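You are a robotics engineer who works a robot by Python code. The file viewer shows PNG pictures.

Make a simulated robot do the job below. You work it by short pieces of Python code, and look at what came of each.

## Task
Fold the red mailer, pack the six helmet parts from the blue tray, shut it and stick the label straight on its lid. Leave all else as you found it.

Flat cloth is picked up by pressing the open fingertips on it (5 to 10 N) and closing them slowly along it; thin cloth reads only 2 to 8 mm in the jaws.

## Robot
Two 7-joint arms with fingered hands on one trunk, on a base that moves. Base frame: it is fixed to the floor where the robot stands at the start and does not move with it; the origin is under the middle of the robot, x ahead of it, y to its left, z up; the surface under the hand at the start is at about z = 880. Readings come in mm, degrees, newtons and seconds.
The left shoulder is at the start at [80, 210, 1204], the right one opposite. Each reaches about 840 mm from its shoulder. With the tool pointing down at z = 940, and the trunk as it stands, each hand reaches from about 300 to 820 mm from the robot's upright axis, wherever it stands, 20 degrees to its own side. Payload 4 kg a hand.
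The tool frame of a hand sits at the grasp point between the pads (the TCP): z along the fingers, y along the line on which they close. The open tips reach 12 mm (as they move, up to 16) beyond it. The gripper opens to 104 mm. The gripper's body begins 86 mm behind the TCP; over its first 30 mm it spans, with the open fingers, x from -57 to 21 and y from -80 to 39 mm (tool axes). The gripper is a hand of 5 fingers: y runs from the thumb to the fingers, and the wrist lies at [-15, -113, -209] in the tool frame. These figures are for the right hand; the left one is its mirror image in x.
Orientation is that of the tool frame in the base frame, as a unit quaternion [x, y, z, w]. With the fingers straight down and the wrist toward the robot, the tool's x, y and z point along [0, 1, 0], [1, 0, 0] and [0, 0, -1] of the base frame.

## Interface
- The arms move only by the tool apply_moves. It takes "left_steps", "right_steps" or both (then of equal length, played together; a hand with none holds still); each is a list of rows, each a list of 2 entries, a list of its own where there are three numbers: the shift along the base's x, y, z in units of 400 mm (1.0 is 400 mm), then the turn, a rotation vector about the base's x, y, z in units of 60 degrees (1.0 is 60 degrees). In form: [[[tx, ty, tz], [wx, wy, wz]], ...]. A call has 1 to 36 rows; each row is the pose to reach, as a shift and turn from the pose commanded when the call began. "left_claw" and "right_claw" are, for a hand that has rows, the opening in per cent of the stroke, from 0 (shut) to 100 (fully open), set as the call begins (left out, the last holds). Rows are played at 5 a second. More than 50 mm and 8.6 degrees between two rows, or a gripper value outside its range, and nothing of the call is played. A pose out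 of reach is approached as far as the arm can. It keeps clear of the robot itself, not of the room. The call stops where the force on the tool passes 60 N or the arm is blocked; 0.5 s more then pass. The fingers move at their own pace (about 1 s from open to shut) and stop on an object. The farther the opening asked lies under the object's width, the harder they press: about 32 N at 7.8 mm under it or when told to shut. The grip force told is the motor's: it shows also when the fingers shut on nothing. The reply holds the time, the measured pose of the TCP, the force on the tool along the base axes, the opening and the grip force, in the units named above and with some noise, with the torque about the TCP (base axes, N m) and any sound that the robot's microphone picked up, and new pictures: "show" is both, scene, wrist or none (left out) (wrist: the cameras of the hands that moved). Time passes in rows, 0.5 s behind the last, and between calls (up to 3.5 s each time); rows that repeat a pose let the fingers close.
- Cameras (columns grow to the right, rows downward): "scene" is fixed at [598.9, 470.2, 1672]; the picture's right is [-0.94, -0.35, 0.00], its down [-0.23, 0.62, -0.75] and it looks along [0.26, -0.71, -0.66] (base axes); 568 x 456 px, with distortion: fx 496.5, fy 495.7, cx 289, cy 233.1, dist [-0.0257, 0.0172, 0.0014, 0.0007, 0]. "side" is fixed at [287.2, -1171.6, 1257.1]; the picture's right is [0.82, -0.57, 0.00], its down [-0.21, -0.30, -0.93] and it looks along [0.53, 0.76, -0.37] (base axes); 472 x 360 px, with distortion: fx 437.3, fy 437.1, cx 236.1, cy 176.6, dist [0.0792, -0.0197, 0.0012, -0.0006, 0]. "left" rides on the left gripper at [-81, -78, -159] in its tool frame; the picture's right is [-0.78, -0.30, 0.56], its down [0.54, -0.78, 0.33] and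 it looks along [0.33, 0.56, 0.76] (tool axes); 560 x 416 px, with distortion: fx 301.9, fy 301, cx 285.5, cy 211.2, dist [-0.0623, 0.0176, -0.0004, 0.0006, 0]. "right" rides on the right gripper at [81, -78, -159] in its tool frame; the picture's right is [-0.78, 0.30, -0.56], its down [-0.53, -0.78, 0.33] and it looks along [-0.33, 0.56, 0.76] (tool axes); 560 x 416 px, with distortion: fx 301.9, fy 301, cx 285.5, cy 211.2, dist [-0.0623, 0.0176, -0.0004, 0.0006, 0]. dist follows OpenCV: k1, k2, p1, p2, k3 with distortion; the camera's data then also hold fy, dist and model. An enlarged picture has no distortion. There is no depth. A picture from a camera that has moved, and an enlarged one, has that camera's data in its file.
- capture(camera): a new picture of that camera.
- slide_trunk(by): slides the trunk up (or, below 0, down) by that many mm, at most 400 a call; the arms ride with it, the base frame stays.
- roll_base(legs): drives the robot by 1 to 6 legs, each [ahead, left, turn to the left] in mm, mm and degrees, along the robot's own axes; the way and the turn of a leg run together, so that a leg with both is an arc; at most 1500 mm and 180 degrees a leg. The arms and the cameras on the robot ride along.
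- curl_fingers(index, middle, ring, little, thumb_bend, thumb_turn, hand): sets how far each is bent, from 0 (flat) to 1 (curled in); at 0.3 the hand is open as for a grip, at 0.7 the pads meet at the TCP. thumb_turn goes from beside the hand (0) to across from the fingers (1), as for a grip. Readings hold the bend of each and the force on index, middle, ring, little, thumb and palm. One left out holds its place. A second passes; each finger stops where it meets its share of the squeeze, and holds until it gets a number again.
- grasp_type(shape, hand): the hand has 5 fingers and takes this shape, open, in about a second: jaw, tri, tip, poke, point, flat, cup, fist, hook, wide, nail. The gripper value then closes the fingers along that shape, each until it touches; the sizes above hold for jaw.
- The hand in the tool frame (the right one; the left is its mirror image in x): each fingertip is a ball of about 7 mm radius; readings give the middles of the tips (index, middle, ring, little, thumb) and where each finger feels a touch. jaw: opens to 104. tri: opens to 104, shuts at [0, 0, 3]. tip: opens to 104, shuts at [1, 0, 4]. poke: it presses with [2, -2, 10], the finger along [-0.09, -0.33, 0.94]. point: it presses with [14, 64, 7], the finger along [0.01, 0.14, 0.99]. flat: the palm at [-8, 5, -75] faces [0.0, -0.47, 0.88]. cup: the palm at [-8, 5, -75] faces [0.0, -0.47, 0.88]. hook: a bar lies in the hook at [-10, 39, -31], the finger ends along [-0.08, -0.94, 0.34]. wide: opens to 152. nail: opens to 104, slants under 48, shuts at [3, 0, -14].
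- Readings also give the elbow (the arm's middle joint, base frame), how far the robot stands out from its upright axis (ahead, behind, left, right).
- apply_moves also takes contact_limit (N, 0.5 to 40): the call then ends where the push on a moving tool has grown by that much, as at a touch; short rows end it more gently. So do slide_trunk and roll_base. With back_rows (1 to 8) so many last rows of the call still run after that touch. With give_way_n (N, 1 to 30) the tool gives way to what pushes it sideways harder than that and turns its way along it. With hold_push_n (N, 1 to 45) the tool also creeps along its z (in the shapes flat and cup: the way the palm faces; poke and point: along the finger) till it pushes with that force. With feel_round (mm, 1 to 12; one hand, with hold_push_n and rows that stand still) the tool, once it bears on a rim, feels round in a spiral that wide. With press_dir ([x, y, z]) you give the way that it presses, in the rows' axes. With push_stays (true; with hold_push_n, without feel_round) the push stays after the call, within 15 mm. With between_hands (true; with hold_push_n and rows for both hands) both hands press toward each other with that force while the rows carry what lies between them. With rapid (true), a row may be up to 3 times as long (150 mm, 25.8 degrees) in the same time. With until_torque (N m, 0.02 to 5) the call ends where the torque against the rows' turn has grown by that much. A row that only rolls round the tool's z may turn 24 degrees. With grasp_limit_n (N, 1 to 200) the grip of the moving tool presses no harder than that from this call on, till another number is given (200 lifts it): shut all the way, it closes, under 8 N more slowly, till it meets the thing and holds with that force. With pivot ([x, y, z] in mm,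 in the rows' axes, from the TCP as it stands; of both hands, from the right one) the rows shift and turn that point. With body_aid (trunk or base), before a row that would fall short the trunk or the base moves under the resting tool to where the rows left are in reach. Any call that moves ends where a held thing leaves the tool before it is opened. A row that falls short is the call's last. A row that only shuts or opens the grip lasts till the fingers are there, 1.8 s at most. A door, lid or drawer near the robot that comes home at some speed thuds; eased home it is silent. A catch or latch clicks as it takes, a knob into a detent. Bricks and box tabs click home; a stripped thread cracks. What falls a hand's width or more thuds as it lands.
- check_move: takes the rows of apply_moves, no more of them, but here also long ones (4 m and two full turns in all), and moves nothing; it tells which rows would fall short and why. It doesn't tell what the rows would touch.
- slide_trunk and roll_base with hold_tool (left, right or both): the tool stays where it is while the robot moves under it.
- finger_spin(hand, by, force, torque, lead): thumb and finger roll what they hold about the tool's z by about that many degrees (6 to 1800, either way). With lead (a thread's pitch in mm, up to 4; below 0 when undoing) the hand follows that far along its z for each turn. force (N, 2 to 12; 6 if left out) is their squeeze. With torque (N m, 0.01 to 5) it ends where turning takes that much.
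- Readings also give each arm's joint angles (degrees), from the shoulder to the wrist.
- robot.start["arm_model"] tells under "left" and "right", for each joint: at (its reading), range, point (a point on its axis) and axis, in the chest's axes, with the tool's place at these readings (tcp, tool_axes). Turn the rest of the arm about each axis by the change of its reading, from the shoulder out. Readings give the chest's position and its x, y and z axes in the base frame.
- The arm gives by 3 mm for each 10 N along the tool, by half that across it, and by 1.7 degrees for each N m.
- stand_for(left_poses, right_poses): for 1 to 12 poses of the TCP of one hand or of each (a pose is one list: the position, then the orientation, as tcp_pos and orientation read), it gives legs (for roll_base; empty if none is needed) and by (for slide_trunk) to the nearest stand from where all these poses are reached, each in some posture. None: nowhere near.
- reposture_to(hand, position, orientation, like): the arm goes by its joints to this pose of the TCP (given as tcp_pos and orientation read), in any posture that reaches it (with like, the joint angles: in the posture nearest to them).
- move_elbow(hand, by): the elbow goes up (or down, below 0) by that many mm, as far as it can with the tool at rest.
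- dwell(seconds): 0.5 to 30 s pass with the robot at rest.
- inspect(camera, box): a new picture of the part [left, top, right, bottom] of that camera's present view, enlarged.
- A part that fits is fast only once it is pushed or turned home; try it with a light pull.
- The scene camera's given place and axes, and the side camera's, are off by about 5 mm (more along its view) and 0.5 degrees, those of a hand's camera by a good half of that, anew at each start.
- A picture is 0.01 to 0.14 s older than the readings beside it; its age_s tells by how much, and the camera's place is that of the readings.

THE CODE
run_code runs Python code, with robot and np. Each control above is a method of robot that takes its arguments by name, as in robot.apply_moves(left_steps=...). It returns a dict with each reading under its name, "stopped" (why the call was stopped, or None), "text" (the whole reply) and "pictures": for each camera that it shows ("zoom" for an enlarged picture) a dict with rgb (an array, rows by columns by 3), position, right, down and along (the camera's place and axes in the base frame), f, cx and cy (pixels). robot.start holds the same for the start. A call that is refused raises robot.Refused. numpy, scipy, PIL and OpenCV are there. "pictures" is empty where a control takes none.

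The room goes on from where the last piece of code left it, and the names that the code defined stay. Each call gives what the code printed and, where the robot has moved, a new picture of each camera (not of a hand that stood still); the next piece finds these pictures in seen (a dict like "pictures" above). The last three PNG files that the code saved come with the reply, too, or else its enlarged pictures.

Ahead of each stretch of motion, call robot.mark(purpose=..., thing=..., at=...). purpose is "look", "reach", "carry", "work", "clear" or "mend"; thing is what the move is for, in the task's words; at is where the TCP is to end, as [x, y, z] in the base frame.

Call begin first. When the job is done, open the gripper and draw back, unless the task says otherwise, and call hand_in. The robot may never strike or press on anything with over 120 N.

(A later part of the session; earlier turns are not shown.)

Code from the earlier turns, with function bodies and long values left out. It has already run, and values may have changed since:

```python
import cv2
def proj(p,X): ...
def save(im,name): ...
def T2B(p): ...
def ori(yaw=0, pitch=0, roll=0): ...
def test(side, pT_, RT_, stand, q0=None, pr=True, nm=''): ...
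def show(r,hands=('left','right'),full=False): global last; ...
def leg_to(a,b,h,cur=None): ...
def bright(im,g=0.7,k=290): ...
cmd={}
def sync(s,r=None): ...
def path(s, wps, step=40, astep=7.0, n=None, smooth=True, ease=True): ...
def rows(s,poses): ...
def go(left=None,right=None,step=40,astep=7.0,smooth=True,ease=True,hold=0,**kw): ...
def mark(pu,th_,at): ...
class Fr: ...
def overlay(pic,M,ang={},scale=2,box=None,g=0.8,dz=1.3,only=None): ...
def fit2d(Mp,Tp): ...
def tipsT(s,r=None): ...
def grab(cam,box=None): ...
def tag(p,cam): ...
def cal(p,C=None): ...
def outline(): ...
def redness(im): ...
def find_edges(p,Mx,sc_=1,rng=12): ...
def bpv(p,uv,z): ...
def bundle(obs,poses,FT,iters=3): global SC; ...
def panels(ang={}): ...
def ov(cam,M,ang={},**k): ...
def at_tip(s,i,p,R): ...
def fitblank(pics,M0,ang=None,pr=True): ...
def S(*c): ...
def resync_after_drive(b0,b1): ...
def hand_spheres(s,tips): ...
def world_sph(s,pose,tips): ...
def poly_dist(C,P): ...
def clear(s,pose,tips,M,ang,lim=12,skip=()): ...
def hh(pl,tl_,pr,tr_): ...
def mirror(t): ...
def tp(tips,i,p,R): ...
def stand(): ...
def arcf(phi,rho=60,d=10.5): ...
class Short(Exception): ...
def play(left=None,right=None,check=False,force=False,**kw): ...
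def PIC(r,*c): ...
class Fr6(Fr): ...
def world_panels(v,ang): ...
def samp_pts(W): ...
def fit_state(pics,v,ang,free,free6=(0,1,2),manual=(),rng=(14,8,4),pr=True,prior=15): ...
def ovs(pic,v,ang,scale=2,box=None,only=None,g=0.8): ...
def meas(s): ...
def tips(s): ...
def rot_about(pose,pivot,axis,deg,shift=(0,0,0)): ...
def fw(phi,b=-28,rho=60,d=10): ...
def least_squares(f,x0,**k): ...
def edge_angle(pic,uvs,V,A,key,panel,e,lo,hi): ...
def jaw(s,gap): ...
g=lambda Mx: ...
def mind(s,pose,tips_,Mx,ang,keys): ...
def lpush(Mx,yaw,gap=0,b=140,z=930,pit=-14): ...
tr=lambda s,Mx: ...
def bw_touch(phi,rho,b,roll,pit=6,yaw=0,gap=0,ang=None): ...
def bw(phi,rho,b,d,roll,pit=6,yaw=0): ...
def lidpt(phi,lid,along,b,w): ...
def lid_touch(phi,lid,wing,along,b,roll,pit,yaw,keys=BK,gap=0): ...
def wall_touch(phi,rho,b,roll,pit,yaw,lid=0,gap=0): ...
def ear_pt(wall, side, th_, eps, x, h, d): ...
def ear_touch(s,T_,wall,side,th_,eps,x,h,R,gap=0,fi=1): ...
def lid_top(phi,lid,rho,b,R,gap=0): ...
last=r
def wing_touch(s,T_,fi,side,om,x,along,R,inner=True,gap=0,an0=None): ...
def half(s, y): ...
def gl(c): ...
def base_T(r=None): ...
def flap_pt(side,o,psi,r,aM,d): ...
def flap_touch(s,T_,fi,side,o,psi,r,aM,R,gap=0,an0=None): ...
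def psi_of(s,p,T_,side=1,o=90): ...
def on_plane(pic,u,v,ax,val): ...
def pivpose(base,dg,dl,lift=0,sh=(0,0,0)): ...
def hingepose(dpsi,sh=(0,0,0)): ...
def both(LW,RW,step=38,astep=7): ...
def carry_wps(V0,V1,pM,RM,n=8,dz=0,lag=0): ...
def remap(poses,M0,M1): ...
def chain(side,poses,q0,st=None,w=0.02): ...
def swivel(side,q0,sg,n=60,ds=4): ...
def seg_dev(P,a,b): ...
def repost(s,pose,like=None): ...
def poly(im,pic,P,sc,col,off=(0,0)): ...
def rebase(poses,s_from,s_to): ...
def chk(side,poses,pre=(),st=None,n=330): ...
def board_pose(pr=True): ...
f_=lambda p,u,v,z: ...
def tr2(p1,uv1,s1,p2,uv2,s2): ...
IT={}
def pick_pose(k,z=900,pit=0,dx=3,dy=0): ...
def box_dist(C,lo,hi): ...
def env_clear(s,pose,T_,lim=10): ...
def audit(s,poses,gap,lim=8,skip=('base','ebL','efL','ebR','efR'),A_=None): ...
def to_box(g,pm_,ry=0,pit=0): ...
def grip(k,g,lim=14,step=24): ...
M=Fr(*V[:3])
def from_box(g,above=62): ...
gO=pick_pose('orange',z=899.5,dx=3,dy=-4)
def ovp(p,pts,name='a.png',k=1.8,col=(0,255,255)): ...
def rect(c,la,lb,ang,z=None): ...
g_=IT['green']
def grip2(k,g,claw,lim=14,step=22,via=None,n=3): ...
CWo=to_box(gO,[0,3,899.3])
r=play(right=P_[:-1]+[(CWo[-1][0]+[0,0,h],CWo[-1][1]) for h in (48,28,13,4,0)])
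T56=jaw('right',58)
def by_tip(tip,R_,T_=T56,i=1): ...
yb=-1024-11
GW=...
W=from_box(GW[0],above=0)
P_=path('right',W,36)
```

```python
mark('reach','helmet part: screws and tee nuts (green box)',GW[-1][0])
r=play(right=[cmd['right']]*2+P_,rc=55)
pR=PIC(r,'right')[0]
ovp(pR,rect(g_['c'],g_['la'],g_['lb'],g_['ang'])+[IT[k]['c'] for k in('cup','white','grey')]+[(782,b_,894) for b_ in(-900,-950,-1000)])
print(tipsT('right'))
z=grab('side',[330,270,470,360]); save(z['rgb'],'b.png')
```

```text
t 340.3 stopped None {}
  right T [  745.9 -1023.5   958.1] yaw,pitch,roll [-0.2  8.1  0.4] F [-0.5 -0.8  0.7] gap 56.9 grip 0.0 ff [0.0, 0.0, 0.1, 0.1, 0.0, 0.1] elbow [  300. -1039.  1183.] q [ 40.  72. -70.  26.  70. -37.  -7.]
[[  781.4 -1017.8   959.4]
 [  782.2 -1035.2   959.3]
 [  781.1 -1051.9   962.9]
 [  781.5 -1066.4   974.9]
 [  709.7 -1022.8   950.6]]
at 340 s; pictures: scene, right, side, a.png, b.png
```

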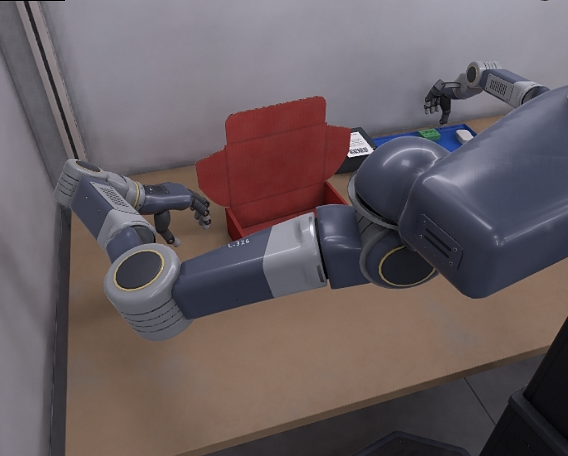

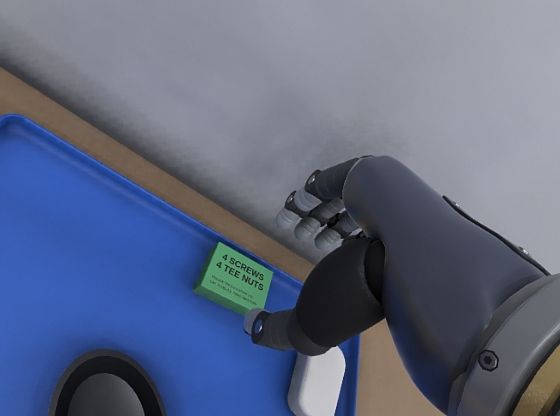

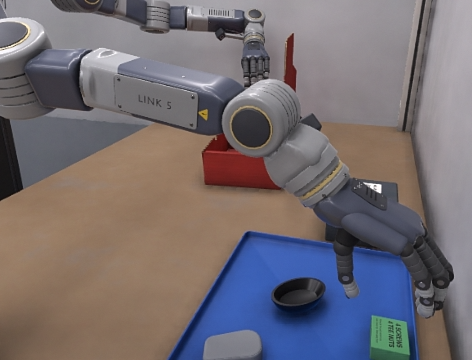

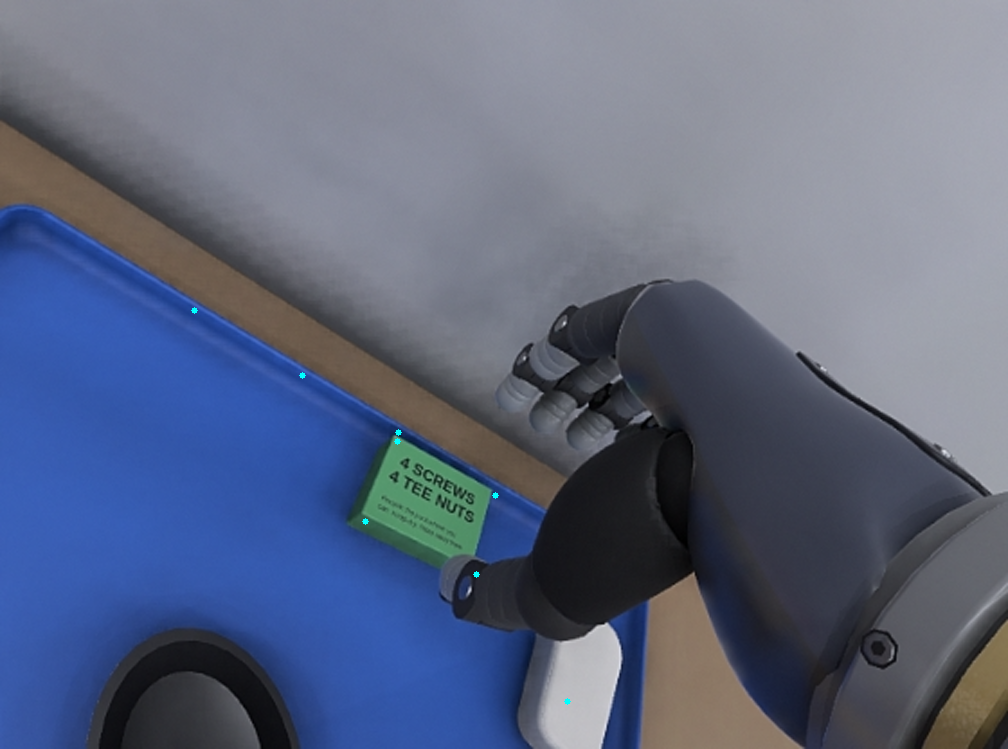

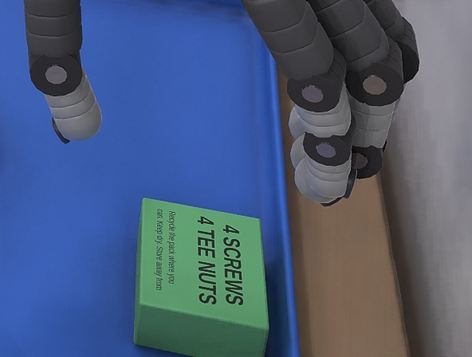

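```python
TT=np.array(last['right_fingertips']); print(TT)
yb=-1023.5-11
GW=[by_tip([786,yb,922],ori(0,8,0),TT),by_tip([786,yb,904],ori(0,8,0),TT),by_tip([776,yb,902.5],ori(0,7,0),TT),by_tip([770,yb,898.5],ori(0,5.5,0),TT),by_tip([765,yb,896],ori(0,4,0),TT)]
for q in GW: print(q[0].round(1),(q[0]+TT@q[1].T)[[0,1,2,4]][:,[0,2]].round(1).tolist())
P1=path('right',GW[:2],16)
r=play(right=P1); print(r['right_touch'],tipsT('right'))
z=grab('side',[330,270,470,360]); save(z['rgb'],'b.png')
```

```text
[[  5.8  35.3   3.8]
 [-11.6  36.2   3.9]
 [-28.3  35.7   0.1]
 [-42.7  37.8 -11.9]
 [  0.5 -36.9   2.3]]
[  749.6 -1022.9   920.8] [[785.1, 922.0], [786.0, 922.0], [785.0, 925.7], [713.4, 913.4]]
[  749.6 -1022.9   902.8] [[785.1, 904.0], [786.0, 904.0], [785.0, 907.7], [713.4, 895.4]]
[  739.6 -1022.9   902. ] [[775.1, 902.5], [776.0, 902.5], [775.0, 906.2], [703.2, 895.2]]
[  733.6 -1022.9   898.9] [[769.1, 898.5], [770.0, 898.5], [769.1, 902.2], [697.1, 893.1]]
[  728.6 -1022.9   897.4] [[764.1, 896.0], [765.0, 896.0], [764.2, 899.8], [692.0, 892.5]]
t 342.4 stopped None {}
  right T [  748.  -1025.9   903. ] yaw,pitch,roll [-0.2  8.1  0.3] F [-0.4 -0.1  0.4] gap 57.0 grip 0.1 ff [0.0, 0.1, 0.2, 0.1, 0.0, 0.1] elbow [  316. -1002.  1168.] q [ 33.  69. -63.  11.  76. -31. -21.]
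Traceback (most recent call last):
  File "code194", line 6, in <module>
    r=play(right=P1); print(r['right_touch'],tipsT('right'))
                            ~^^^^^^^^^^^^^^^
KeyError: 'right_touch'
at 342 s; pictures: scene, right, side
```

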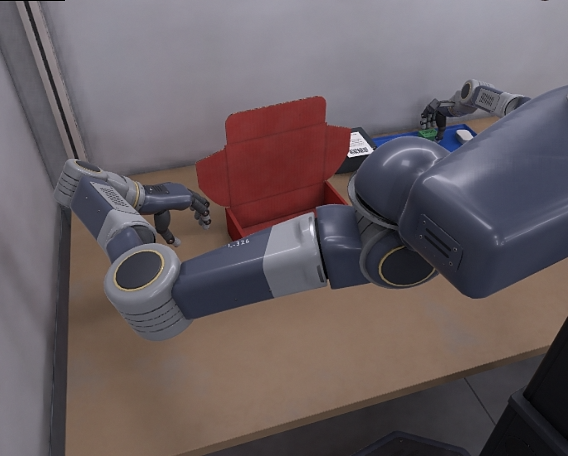

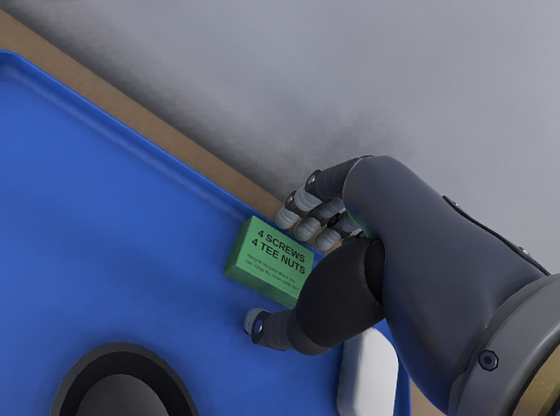

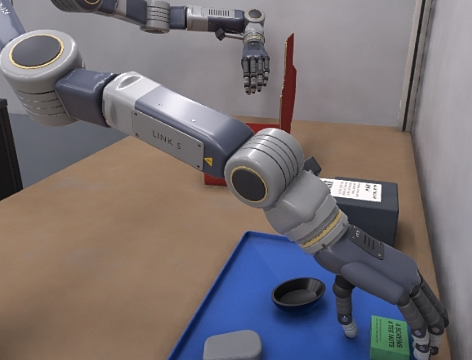

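```python
mark('reach','helmet part: screws and tee nuts (green box)',GW[-1][0])
r=play(right=path('right',GW[2:],6)); print(r.get('right_touch'))
if np.linalg.norm(r['right_ft_force'])<4:
    r=play(right=[cmd['right']]*3,rc=0,grasp_limit_n=14); print(r.get('right_touch'),tipsT('right'))
z=grab('side',[330,270,470,360]); save(z['rgb'],'b.png')
```

```text
t 343.9 stopped None {}
  right T [  727.  -1023.7   897.8] yaw,pitch,roll [0.1 4.1 0.2] F [ 0.4 -0.7  0.9] gap 57.0 grip 0.0 ff [0.0, 0.0, 0.0, 0.0, 0.1, 0.0] elbow [  303. -1021.  1163.] q [ 37.  68. -68.  20.  70. -36. -12.]
None
t 345.6 stopped None {}
  right T [  726.9 -1023.1   897.7] yaw,pitch,roll [0.1 4.1 0.2] F [ 0.   0.2 -0.2] gap 32.4 grip 14.0 ff [8.1, 3.5, 1.8, 0.1, 13.4, 0.1] elbow [  303. -1021.  1163.] q [ 37.  68. -68.  20.  70. -36. -12.]
[[5.8, 18.4, 3.5], [-10.8, 18.3, 4.1], [-27.3, 16.6, -0.1], None, [0.9, -20.8, 2.9]] [[  751.  -1017.5   895.8]
 [  750.5 -1035.    895.1]
 [  749.7 -1050.7   899.2]
 [  744.7 -1066.6   910.7]
 [  701.4 -1021.9   892.9]]
at 346 s; pictures: scene, right, side, b.png
```

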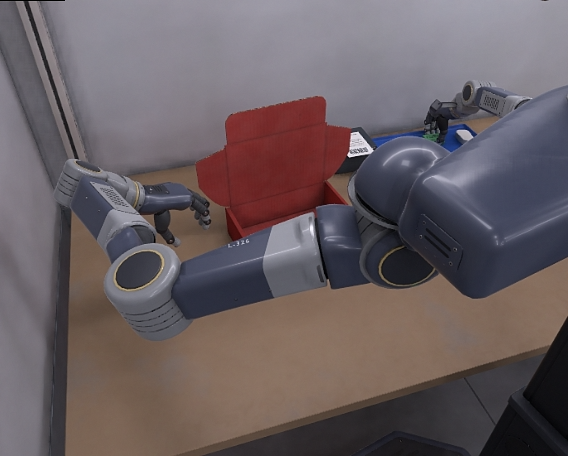

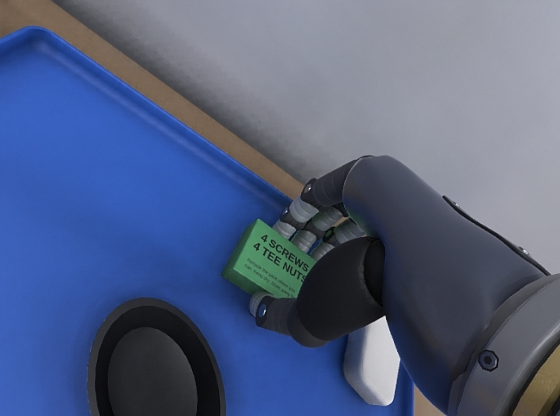

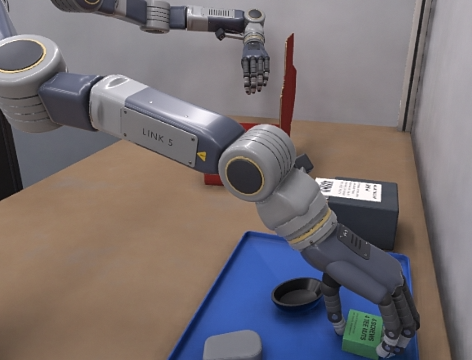

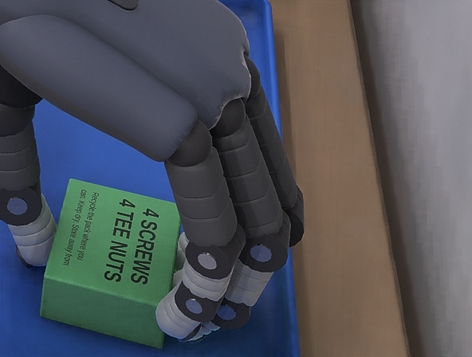

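```python
pL=grab('left'); pS=grab('side',[190,110,300,190]); save(cv2.resize(pL['rgb'][130:290,240:420],None,fx=5,fy=5,interpolation=cv2.INTER_CUBIC),'a.png'); save(pS['rgb'],'b.png')
gG=cmd['right']
for b_ in(-58,-61,-64):
    CWg=to_box(gG,[0,b_,897.2],pit=4); print(b_,audit('right',path('right',CWg,36),40,lim=12))
print(chk('right',path('right',CWg,36)))
pR=PIC(r,'right')[0]
for u,v in((259,219),(236,262)): 
    X=f_(pR,u,v,902); print(X,(X-meas('right')[0])@meas('right')[1])
```

```text
-58 [([441.0, -546.0, 897.0], ['sR-lit 11', 'iR-lit 11'])]
-61 [([442.0, -549.0, 919.0], ['sR-lit 9', 'iR-lit 9']), ([442.0, -549.0, 897.0], ['sR-lit 8', 'iR-lit 8'])]
-64 [([442.0, -552.0, 944.0], ['sR-litT 9', 'sR-lit 11', 'iR-litT 9', 'iR-lit 11']), ([442.0, -552.0, 920.0], ['sR-lit 7', 'iR-lit 7', 'iR-litT 9']), ([442.0, -552.0, 897.0], ['oR-lit 11', 'sR-lit 5', 'iR-lit 5', 'iR-litT 9'])]
every row is in reach
[ 749.1 -997.   902. ] [26.1 22.5 -2.6]
[ 714.3 -993.6  902. ] [ 29.6 -12.2  -5.1]
at 346 s; pictures: scene, side, a.png, b.png
```

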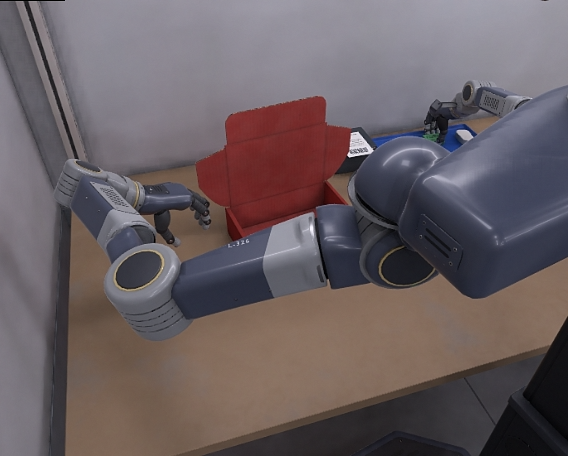

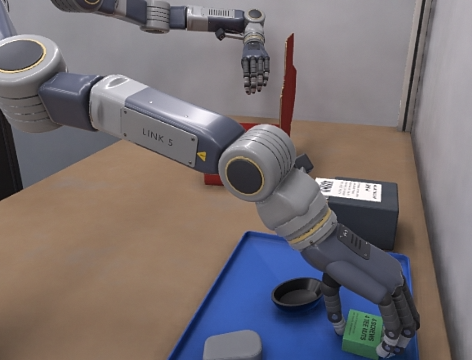

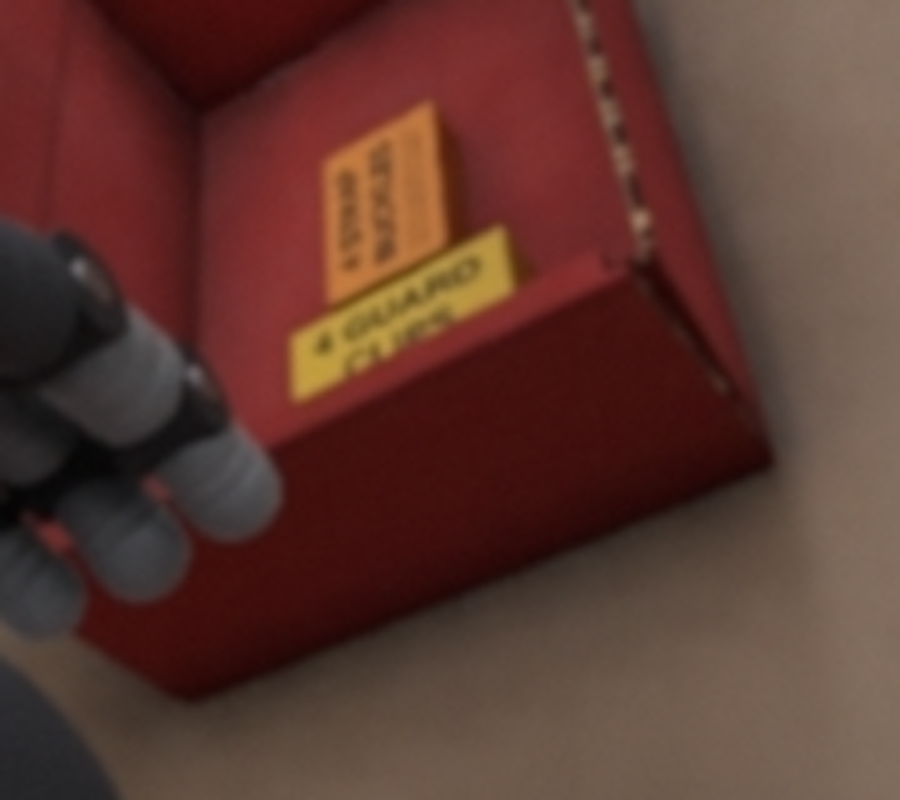

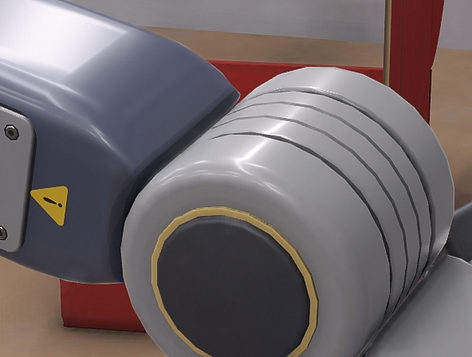

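```python
for nm,(x,y),z in (('or far-back',(325,158),901),('or far-front',(432,101),901),('or near-front',(447,245),901),('or near-back',(330,305),901),('ye back',(291,334),903),('ye front',(503,227),903),('floor corner',(200,115),883)):
    X=f_(pL,240+(x+.5)/5-.5,130+(y+.5)/5-.5,z); print(nm,M.inv(X).round(1))
z=grab('right',[200,190,340,320]); save(z['rgb'],'a.png'); print(z['rgb'].shape)
```

```text
or far-back [ 16.1 -35.8 901. ]
or far-front [-24.  -32.9 901. ]
or near-front [-21.8  31.6 901. ]
or near-back [ 18.   30.6 901. ]
ye back [ 30.8  36.2 903. ]
ye front [-40.   38.4 903. ]
floor corner [  83.1 -131.2  883. ]
(414, 560, 3)
at 346 s; pictures: a.png
```

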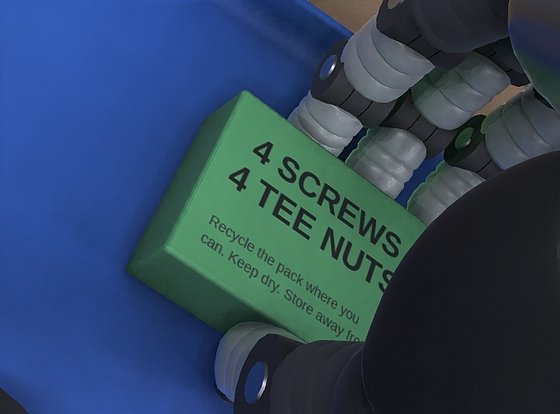

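```python
for u,v in((246,90),(165,247)): 
    X=f_(z,u,v,902); print(X,(X-meas('right')[0])@meas('right')[1])
CWg=to_box(gG,[0,-63,897.2],pit=4)
CWg[2]=(M([-22,-190,1012]),CWg[2][1]); CWg[3]=(M([-4,-72,998]),CWg[3][1])
print(audit('right',path('right',CWg,36),40,lim=7))
mark('carry','helmet part: screws and tee nuts (green box)',CWg[-1][0])
P_=path('right',CWg[:-1],36)
r=play(right=P_[:-1]+[(CWg[-1][0]+[0,0,h],CWg[-1][1]) for h in (48,32,20,11,4,0)]); print(r.get('right_touch'),M.inv(meas('right')[0]))
save(cv2.resize(grab('left')['rgb'][130:290,240:420],None,fx=4,fy=4,interpolation=cv2.INTER_CUBIC),'a.png')
```

```text
[ 749.4 -996.7  902. ] [26.4 22.8 -2.6]
[ 710.  -993.4  902. ] [ 29.8 -16.5  -5.4]
[([442.0, -551.0, 897.0], ['sR-lit 6', 'iR-lit 6'])]
t 352.8 stopped None {}
  right T [ 441.8 -551.8  898.3] yaw,pitch,roll [7.2 4.  0.1] F [-0.7 -0.1 -0.5] gap 32.0 grip 13.9 ff [7.8, 3.7, 1.5, 0.1, 12.9, 0.0] elbow [ 314. -883. 1123.] q [  7.  58. -91.  80.  17. -79.  86.]
[[6.0, 18.7, 4.1], [-11.0, 18.4, 3.9], [-27.0, 17.8, -0.5], None, [0.5, -20.4, 2.5]] [ -0.4 -63.6 898.3]
at 353 s; pictures: scene, right, side, a.png
```

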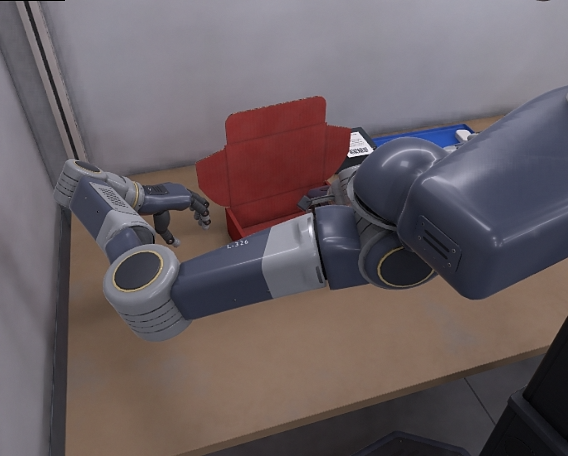

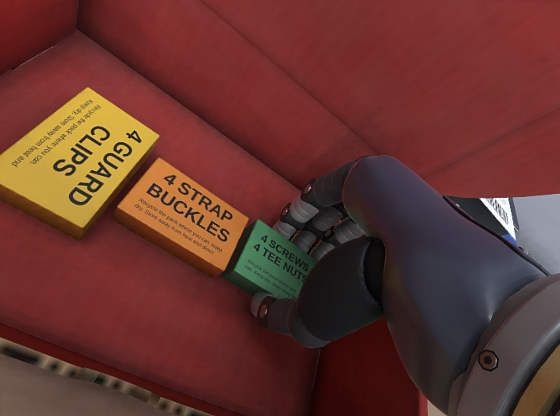

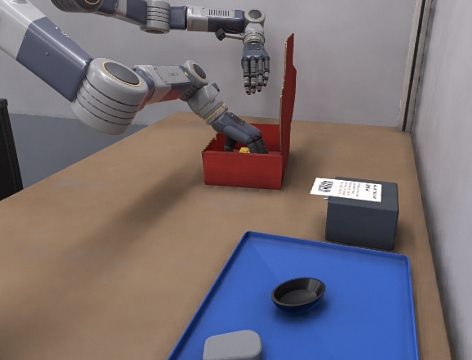

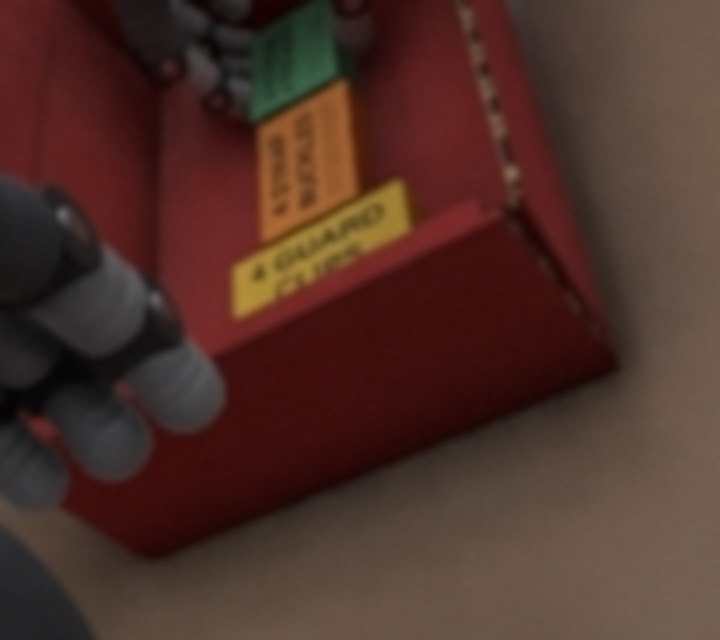

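```python
gW=pick_pose('white',z=900,dx=0,dy=-2,pit=0)
W=from_box(gW,above=66); W[0]=(W[0][0]+M.R@[0,3,0],W[0][1]); W[1]=(M([-4,-70,1000]),W[1][1])
W[3]=(np.array([565,-930,997]),W[3][1])
P_=path('right',W,38); print(audit('right',P_[:8],52,lim=7),audit('right',P_[8:],52,lim=10),len(P_)); print(chk('right',P_+[gW]))
mark('reach','helmet part: white pad',gW[0])
r=play(right=[cmd['right']]*2+P_,rc=56)
pR=PIC(r,'right')[0]
ovp(pR,[IT[k]['c'] for k in('cup','white','grey')])
```

```text
[] [] 25
every row is in reach
  off right [0.5 3.2 2.8] ang 0.4
t 360.3 stopped None {}
  right T [  690.6 -1109.4   968.8] yaw,pitch,roll [-12.3   0.3   0.2] F [ 0.8 -0.4  0.6] gap 57.8 grip 0.0 ff [0.0, 0.0, 0.0, 0.1, 0.0, 0.1] elbow [  271. -1078.  1191.] q [ 51.  74. -72.  33.  63. -48.   6.]
at 360 s; pictures: scene, right, side, a.png
```

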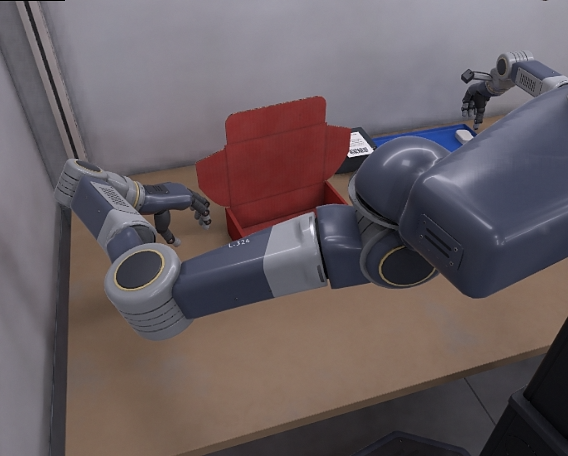

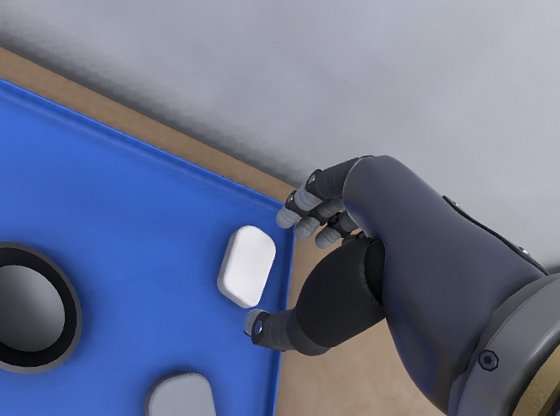

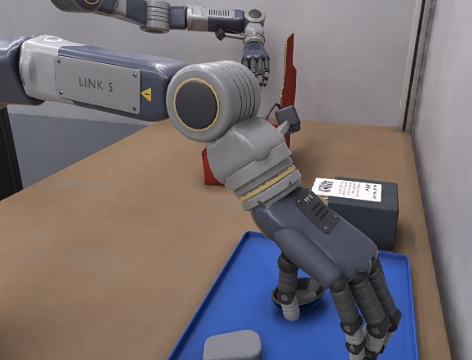

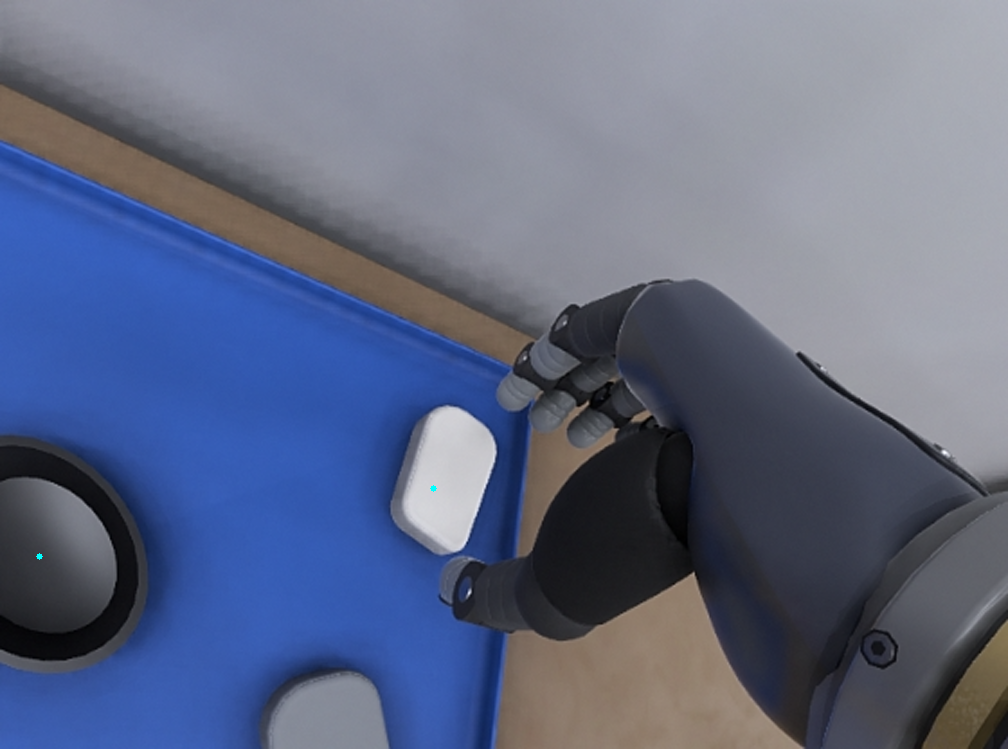

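```python
cmd['right']=P_[-1]
def ortho(p,c,z,half_=60,k=6,yaw=0):
    n=int(2*half_*k); ii,jj=np.mgrid[:n,:n]
    da=half_-(ii+.5)/k; db=half_-(jj+.5)/k; cy,sy=np.cos(np.radians(yaw)),np.sin(np.radians(yaw))
    X=np.stack([c[0]+da*cy-db*sy,c[1]+da*sy+db*cy,np.full(da.shape,z)],-1).reshape(-1,3)
    uv=proj(cal(p),T2B(X)).astype(np.float32).reshape(n,n,2)
    im=cv2.remap(p['rgb'],uv[...,0],uv[...,1],cv2.INTER_CUBIC)
    for t in range(-int(half_)//10*10,int(half_)+1,10):
        x=int((half_-t)*k); col=(255,255,0) if t==0 else (0,200,200)
        for s_ in range(0,n,6):
            if 0<=x<n: im[s_,x]=col; im[x,s_]=col
    return im
z=grab('right',[190,200,310,320])
save(ortho(z,(705,-1118),902,50,8,yaw=-12),'a.png'); save(z['rgb'],'b.png')
```

```text
at 360 s; pictures: a.png, b.png
```

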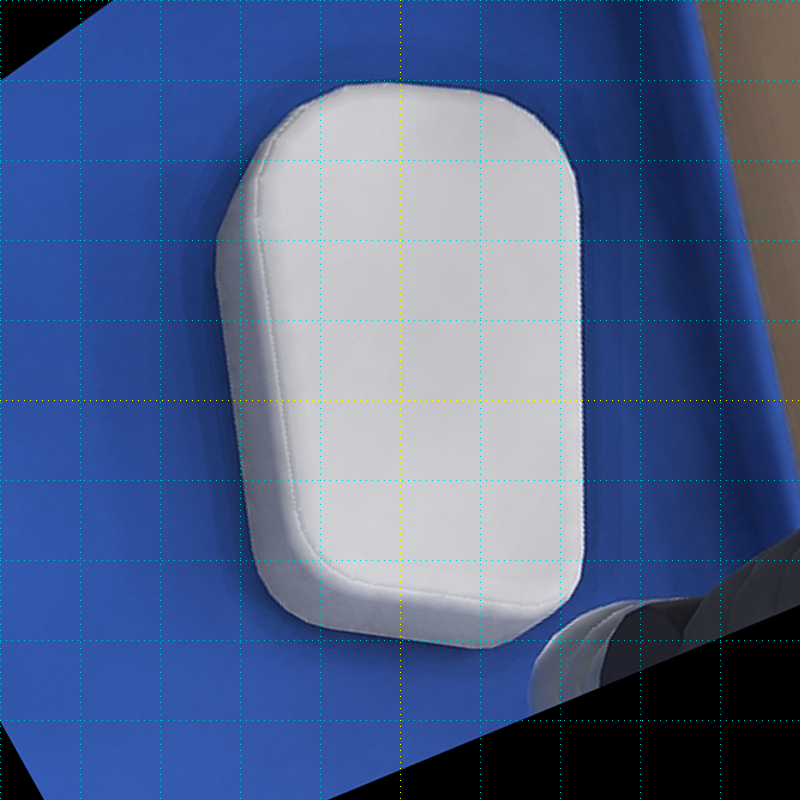

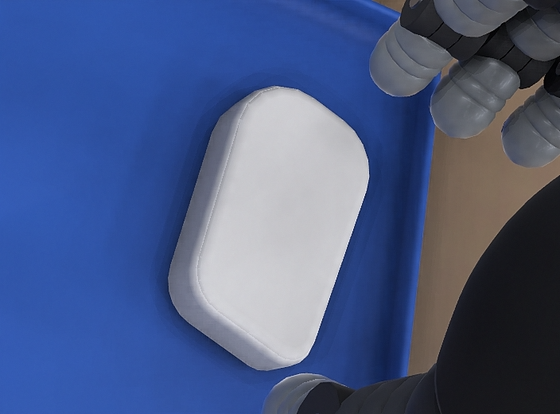

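```python
IT['white'].update(c=np.array([712.3,-1124.3,898]),yaw=-15)
gW=pick_pose('white',z=896.8,dx=2.5,dy=0.5)
print(chk('right',path('right',[(gW[0]+[-2,1,28],gW[1]),gW],20)))
r=grip2('white pad',gW,78,lim=10,via=[(gW[0]+[-2,1,28],gW[1])],step=20,n=4); print(tipsT('right'))
z=grab('right',[190,170,350,340]); save(z['rgb'],'b.png')
```

```text
right hand would fall short: row 5 (row 5: joint 4 at its end (1 is at the shoulder); short by 15.0 mm and 0.0 degrees; the last pose is in reach with the trunk moved by -50.0 mm; with body_aid the robot looks for a place from which the rows are in reach)
right hand would fall short: row 5 (row 5: joint 4 at its end (1 is at the shoulder); short by 15.0 mm and 0.0 degrees; the last pose is in reach with the trunk moved by -50.0 mm; with body_aid the robot looks for a place from which the rows are in reach)
Traceback (most recent call last):
  File "code201", line 4, in <module>
    r=grip2('white pad',gW,78,lim=10,via=[(gW[0]+[-2,1,28],gW[1])],step=20,n=4); print(tipsT('right'))
  File "code190", line 2, in grip2
    mark('reach','helmet part: '+k,g[0]); r=go(right=(via or [])+[g],step=step,rc=claw)
                                            ~~^^^^^^^^^^^^^^^^^^^^^^^^^^^^^^^^^^^^^^^^^
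  File "code16", line 53, in go
    return play(**ps,**kw)
  File "code36", line 9, in play
    if not txt.startswith('every row is in reach'): print(txt); raise Short()
                                                                ^^^^^^^^^^^^^
Short
at 360 s; pictures: scene, side
```

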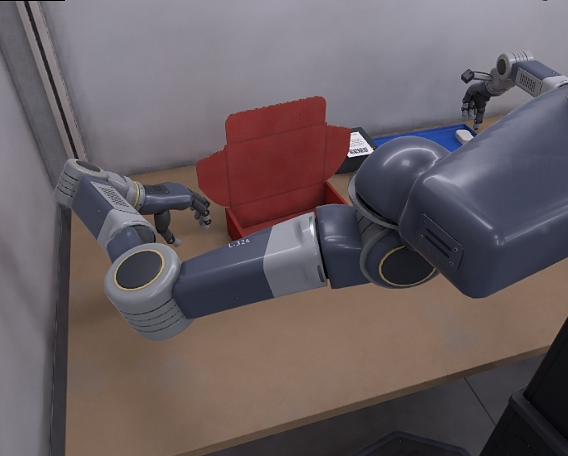

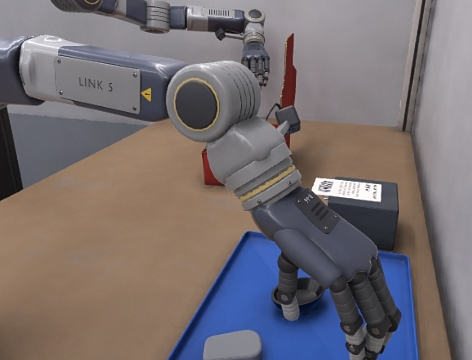

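```python
for yw,pit,rl in((-17,2,0),(-17,3,0),(-17,2,-4),(-17,2,4),(-18,3,-5),(-18,3,5),(-18,4,0)):
    g=(gW[0]+[0,0,0.5],ori(yw,pit,rl)); wr=g[0]+g[1]@[-15,-113,-209]
    print(yw,pit,rl,round(np.linalg.norm(wr-[66,-885,1284])),chk('right',path('right',[(g[0]+[-2,1,28],g[1]),g],20),n=100))
```

```text
-17 2 0 599 every row is in reach
-17 3 0 596 every row is in reach
-17 2 -4 598 every row is in reach
-17 2 4 601 every row is in reach
-18 3 -5 595 every row is in reach
-18 3 5 598 every row is in reach
-18 4 0 593 every row is in reach
at 360 s; pictures: scene, side
```

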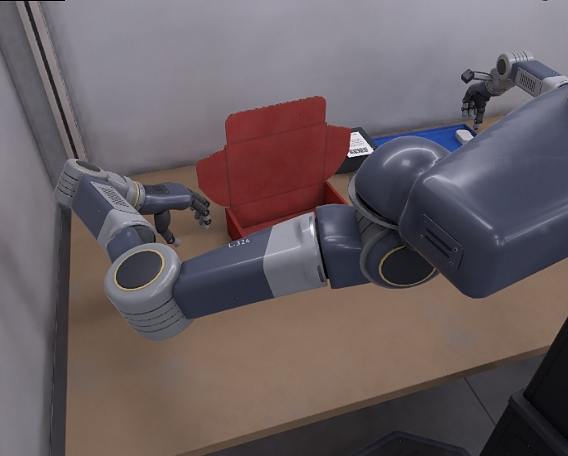

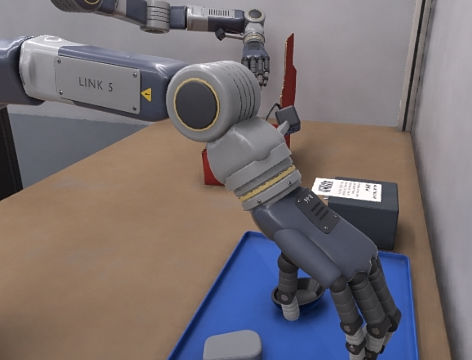

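```python
gW=(np.r_[gW[0][:2],896.3],ori(-17,2.5,0))
r=grip2('white pad',gW,78,lim=10,via=[(gW[0]+[-2,1,28],gW[1])],step=20,n=4); print(tipsT('right'))
z=grab('right',[190,170,350,340]); save(z['rgb'],'b.png')
```

```text
t 361.8 stopped None {}
  right T [  713.2 -1121.6   901.2] yaw,pitch,roll [-17.1   3.   -0.1] F [-0.9 -0.2  5.1] gap 81.2 grip 0.0 ff [0.0, 0.0, 5.1, 0.0, 0.0, 0.0] elbow [  304. -1027.  1174.] q [ 38.  70. -67.  10.  65. -34.  -1.]
touched on the way
[[  759.8 -1129.6   899.3]
 [  756.3 -1145.5   899.7]
 [  750.9 -1162.5   903.9]
 [  746.5 -1177.3   919. ]
 [  666.2 -1108.2   896. ]]
at 362 s; pictures: scene, right, side, b.png
```

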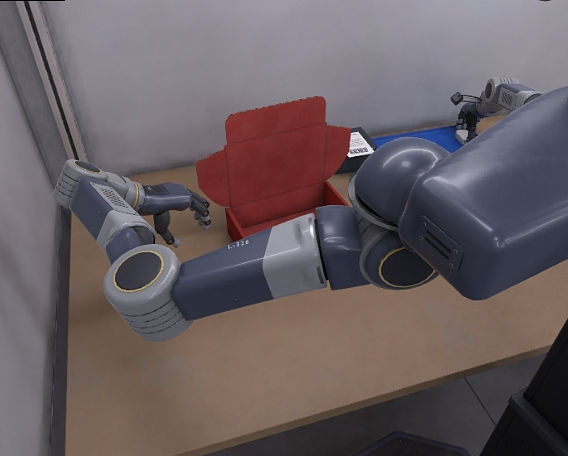

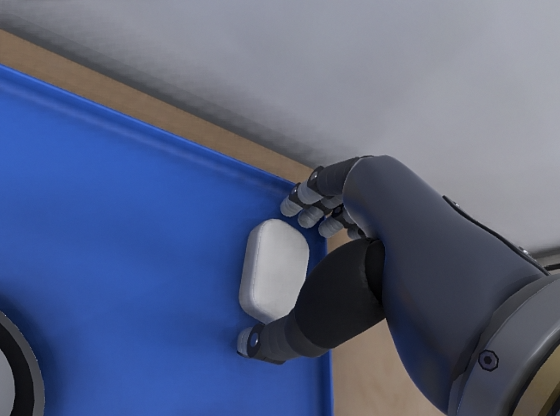

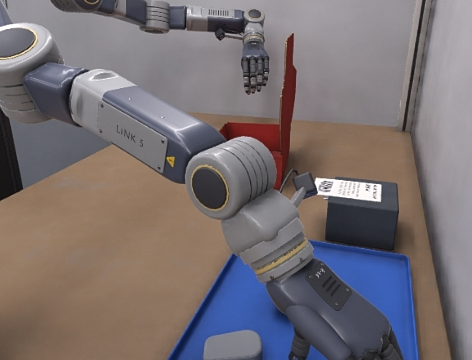

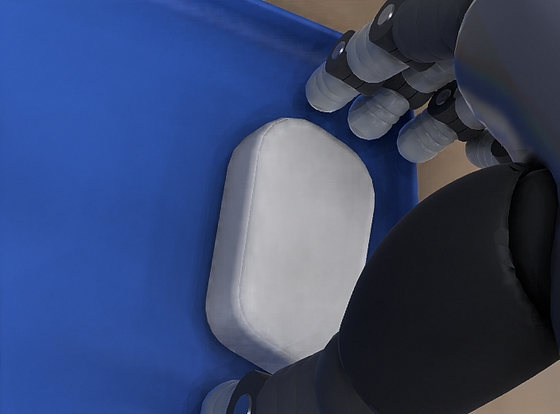

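```python
ims=[ortho(p,(720,-1130),zz,55,4,yaw=0) for zz in(896,900,904) for p in (pR,PIC(r,'right')[0])]
save(np.vstack([np.hstack(ims[0::2]),np.hstack(ims[1::2])]),'a.png'); print(r.get('right_touch'))
```

```text
[None, None, [-32.2, 49.6, 7.6], None, None]
at 362 s; pictures: a.png
```

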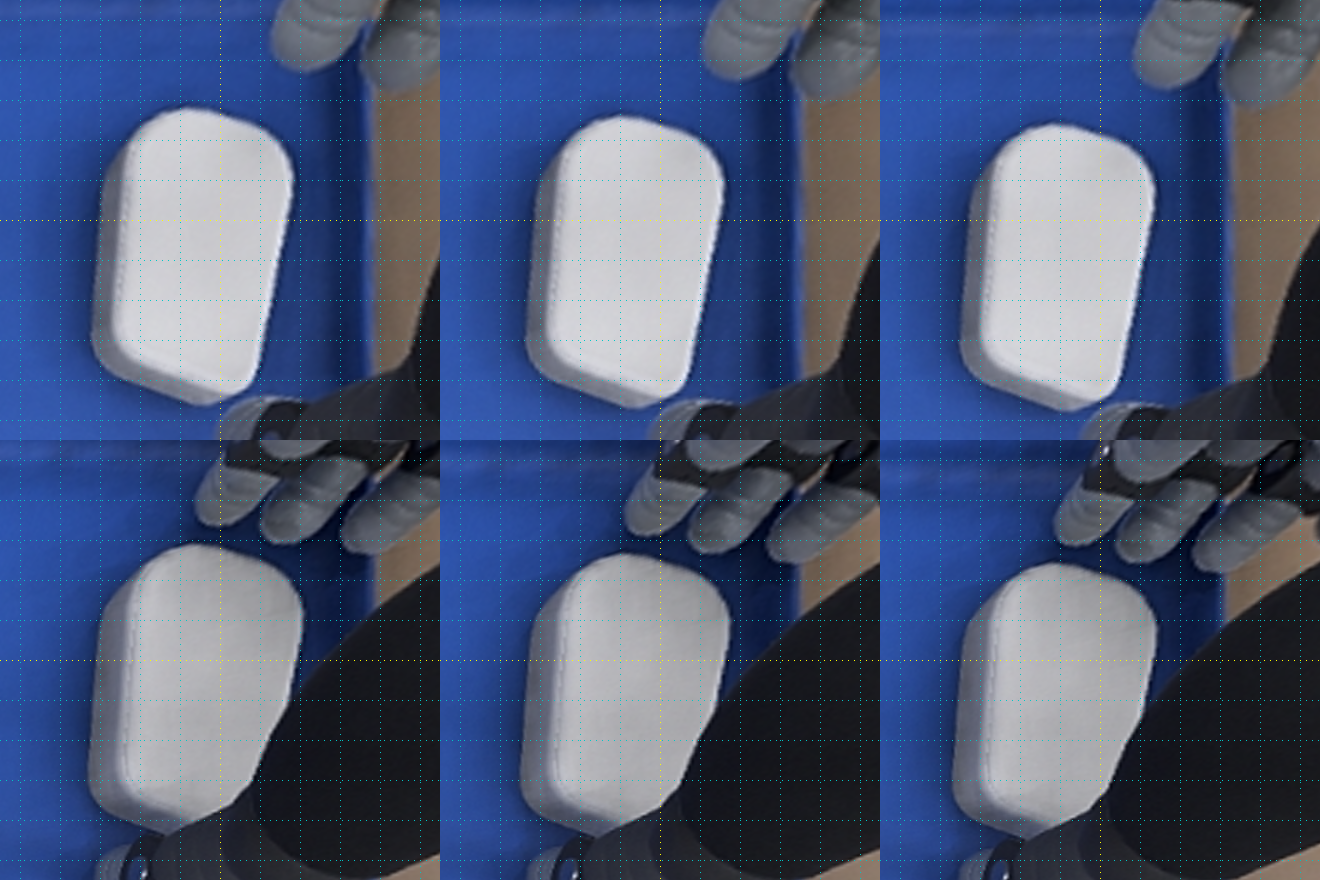

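```python
gW=(np.array([710.8,-1118.3,898.5]),ori(-16.5,2.5,0))
r=play(right=[gW]*4,rc=0,grasp_limit_n=10); print(r.get('right_touch'),tipsT('right'))
z=grab('right',[190,170,350,340]); save(z['rgb'],'b.png')
```

```text
t 363.6 stopped None {}
  right T [  710.  -1119.5   898.6] yaw,pitch,roll [-16.6   2.8  -0.2] F [-0.7 -0.9  0.3] gap 59.6 grip 9.5 ff [5.2, 3.8, 0.0, 0.0, 9.2, 0.0] elbow [  297. -1035.  1172.] q [ 40.  70. -68.  14.  63. -36.   1.]
[[5.7, 32.7, 3.4], [-9.8, 31.6, 4.3], None, None, [0.6, -32.4, 2.9]] [[  748.  -1123.9   896.1]
 [  742.4 -1140.7   896.5]
 [  732.3 -1154.9   900. ]
 [  729.8 -1169.8   911.9]
 [  675.4 -1108.7   893.8]]
at 364 s; pictures: scene, right, side, b.png
```

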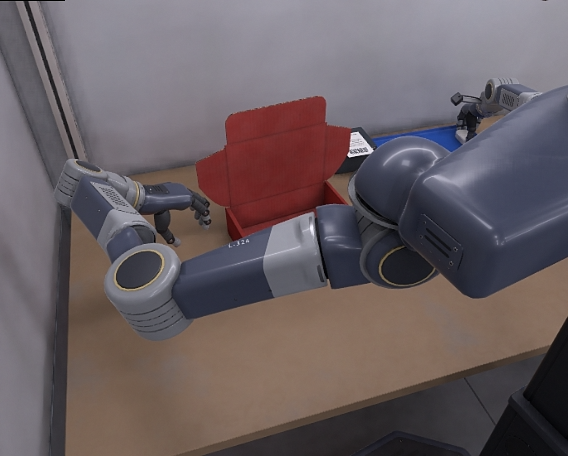

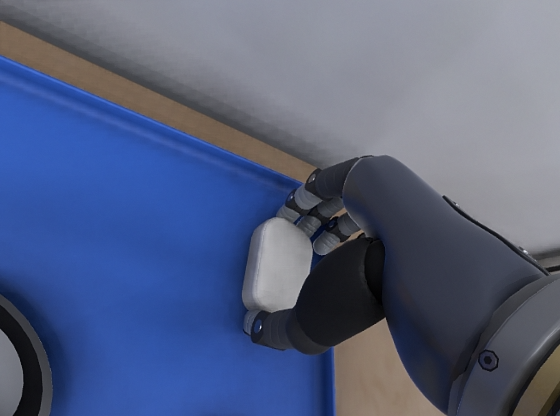

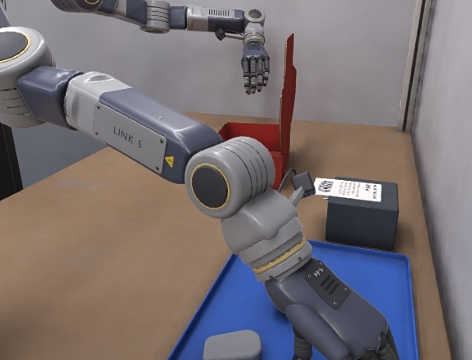

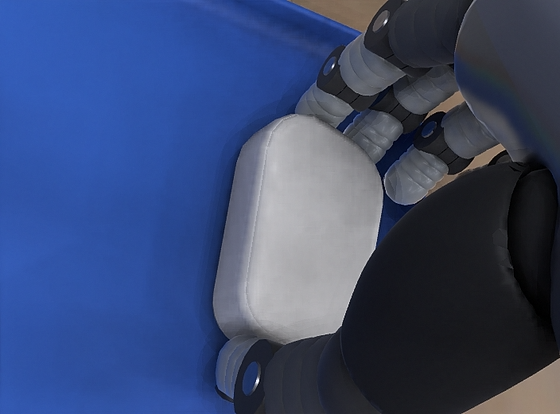

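```python
CWw=to_box(gW,[-4,63,918.3],ry=-2,pit=2.5)
CWw[1]=(np.array([565,-930,997]),CWw[1][1]); CWw[3]=(M([-8,40,1004]),CWw[3][1]); CWw[4]=(CWw[5][0]+[0,0,44],CWw[4][1])
P_=path('right',CWw[:-1],38)+[(CWw[-1][0]+[0,0,h],CWw[-1][1]) for h in (26,13,4,0)]
print(audit('right',P_,62,lim=9),len(P_))
mark('carry','helmet part: white pad',CWw[-1][0])
r=play(right=P_); print(r.get('right_touch'),M.inv(meas('right')[0]))
save(cv2.resize(grab('left')['rgb'][130:290,240:420],None,fx=4,fy=4,interpolation=cv2.INTER_CUBIC),'a.png')
```

```text
[] 33
t 371.3 stopped None {}
  right T [ 423.  -427.5  920.8] yaw,pitch,roll [ 5.2  2.6 -0. ] F [-0.1 -0.2 -0.3] gap 57.9 grip 10.2 ff [5.5, 3.4, 0.0, 0.0, 8.8, 0.0] elbow [ 305. -755. 1157.] q [-21.  66. -81.  55.  25. -79.  89.]
[[6.3, 32.8, 4.3], [-9.6, 31.6, 4.8], None, None, [0.3, -31.7, 3.5]] [ -2.9  62.  920.8]
at 371 s; pictures: scene, right, side, a.png
```

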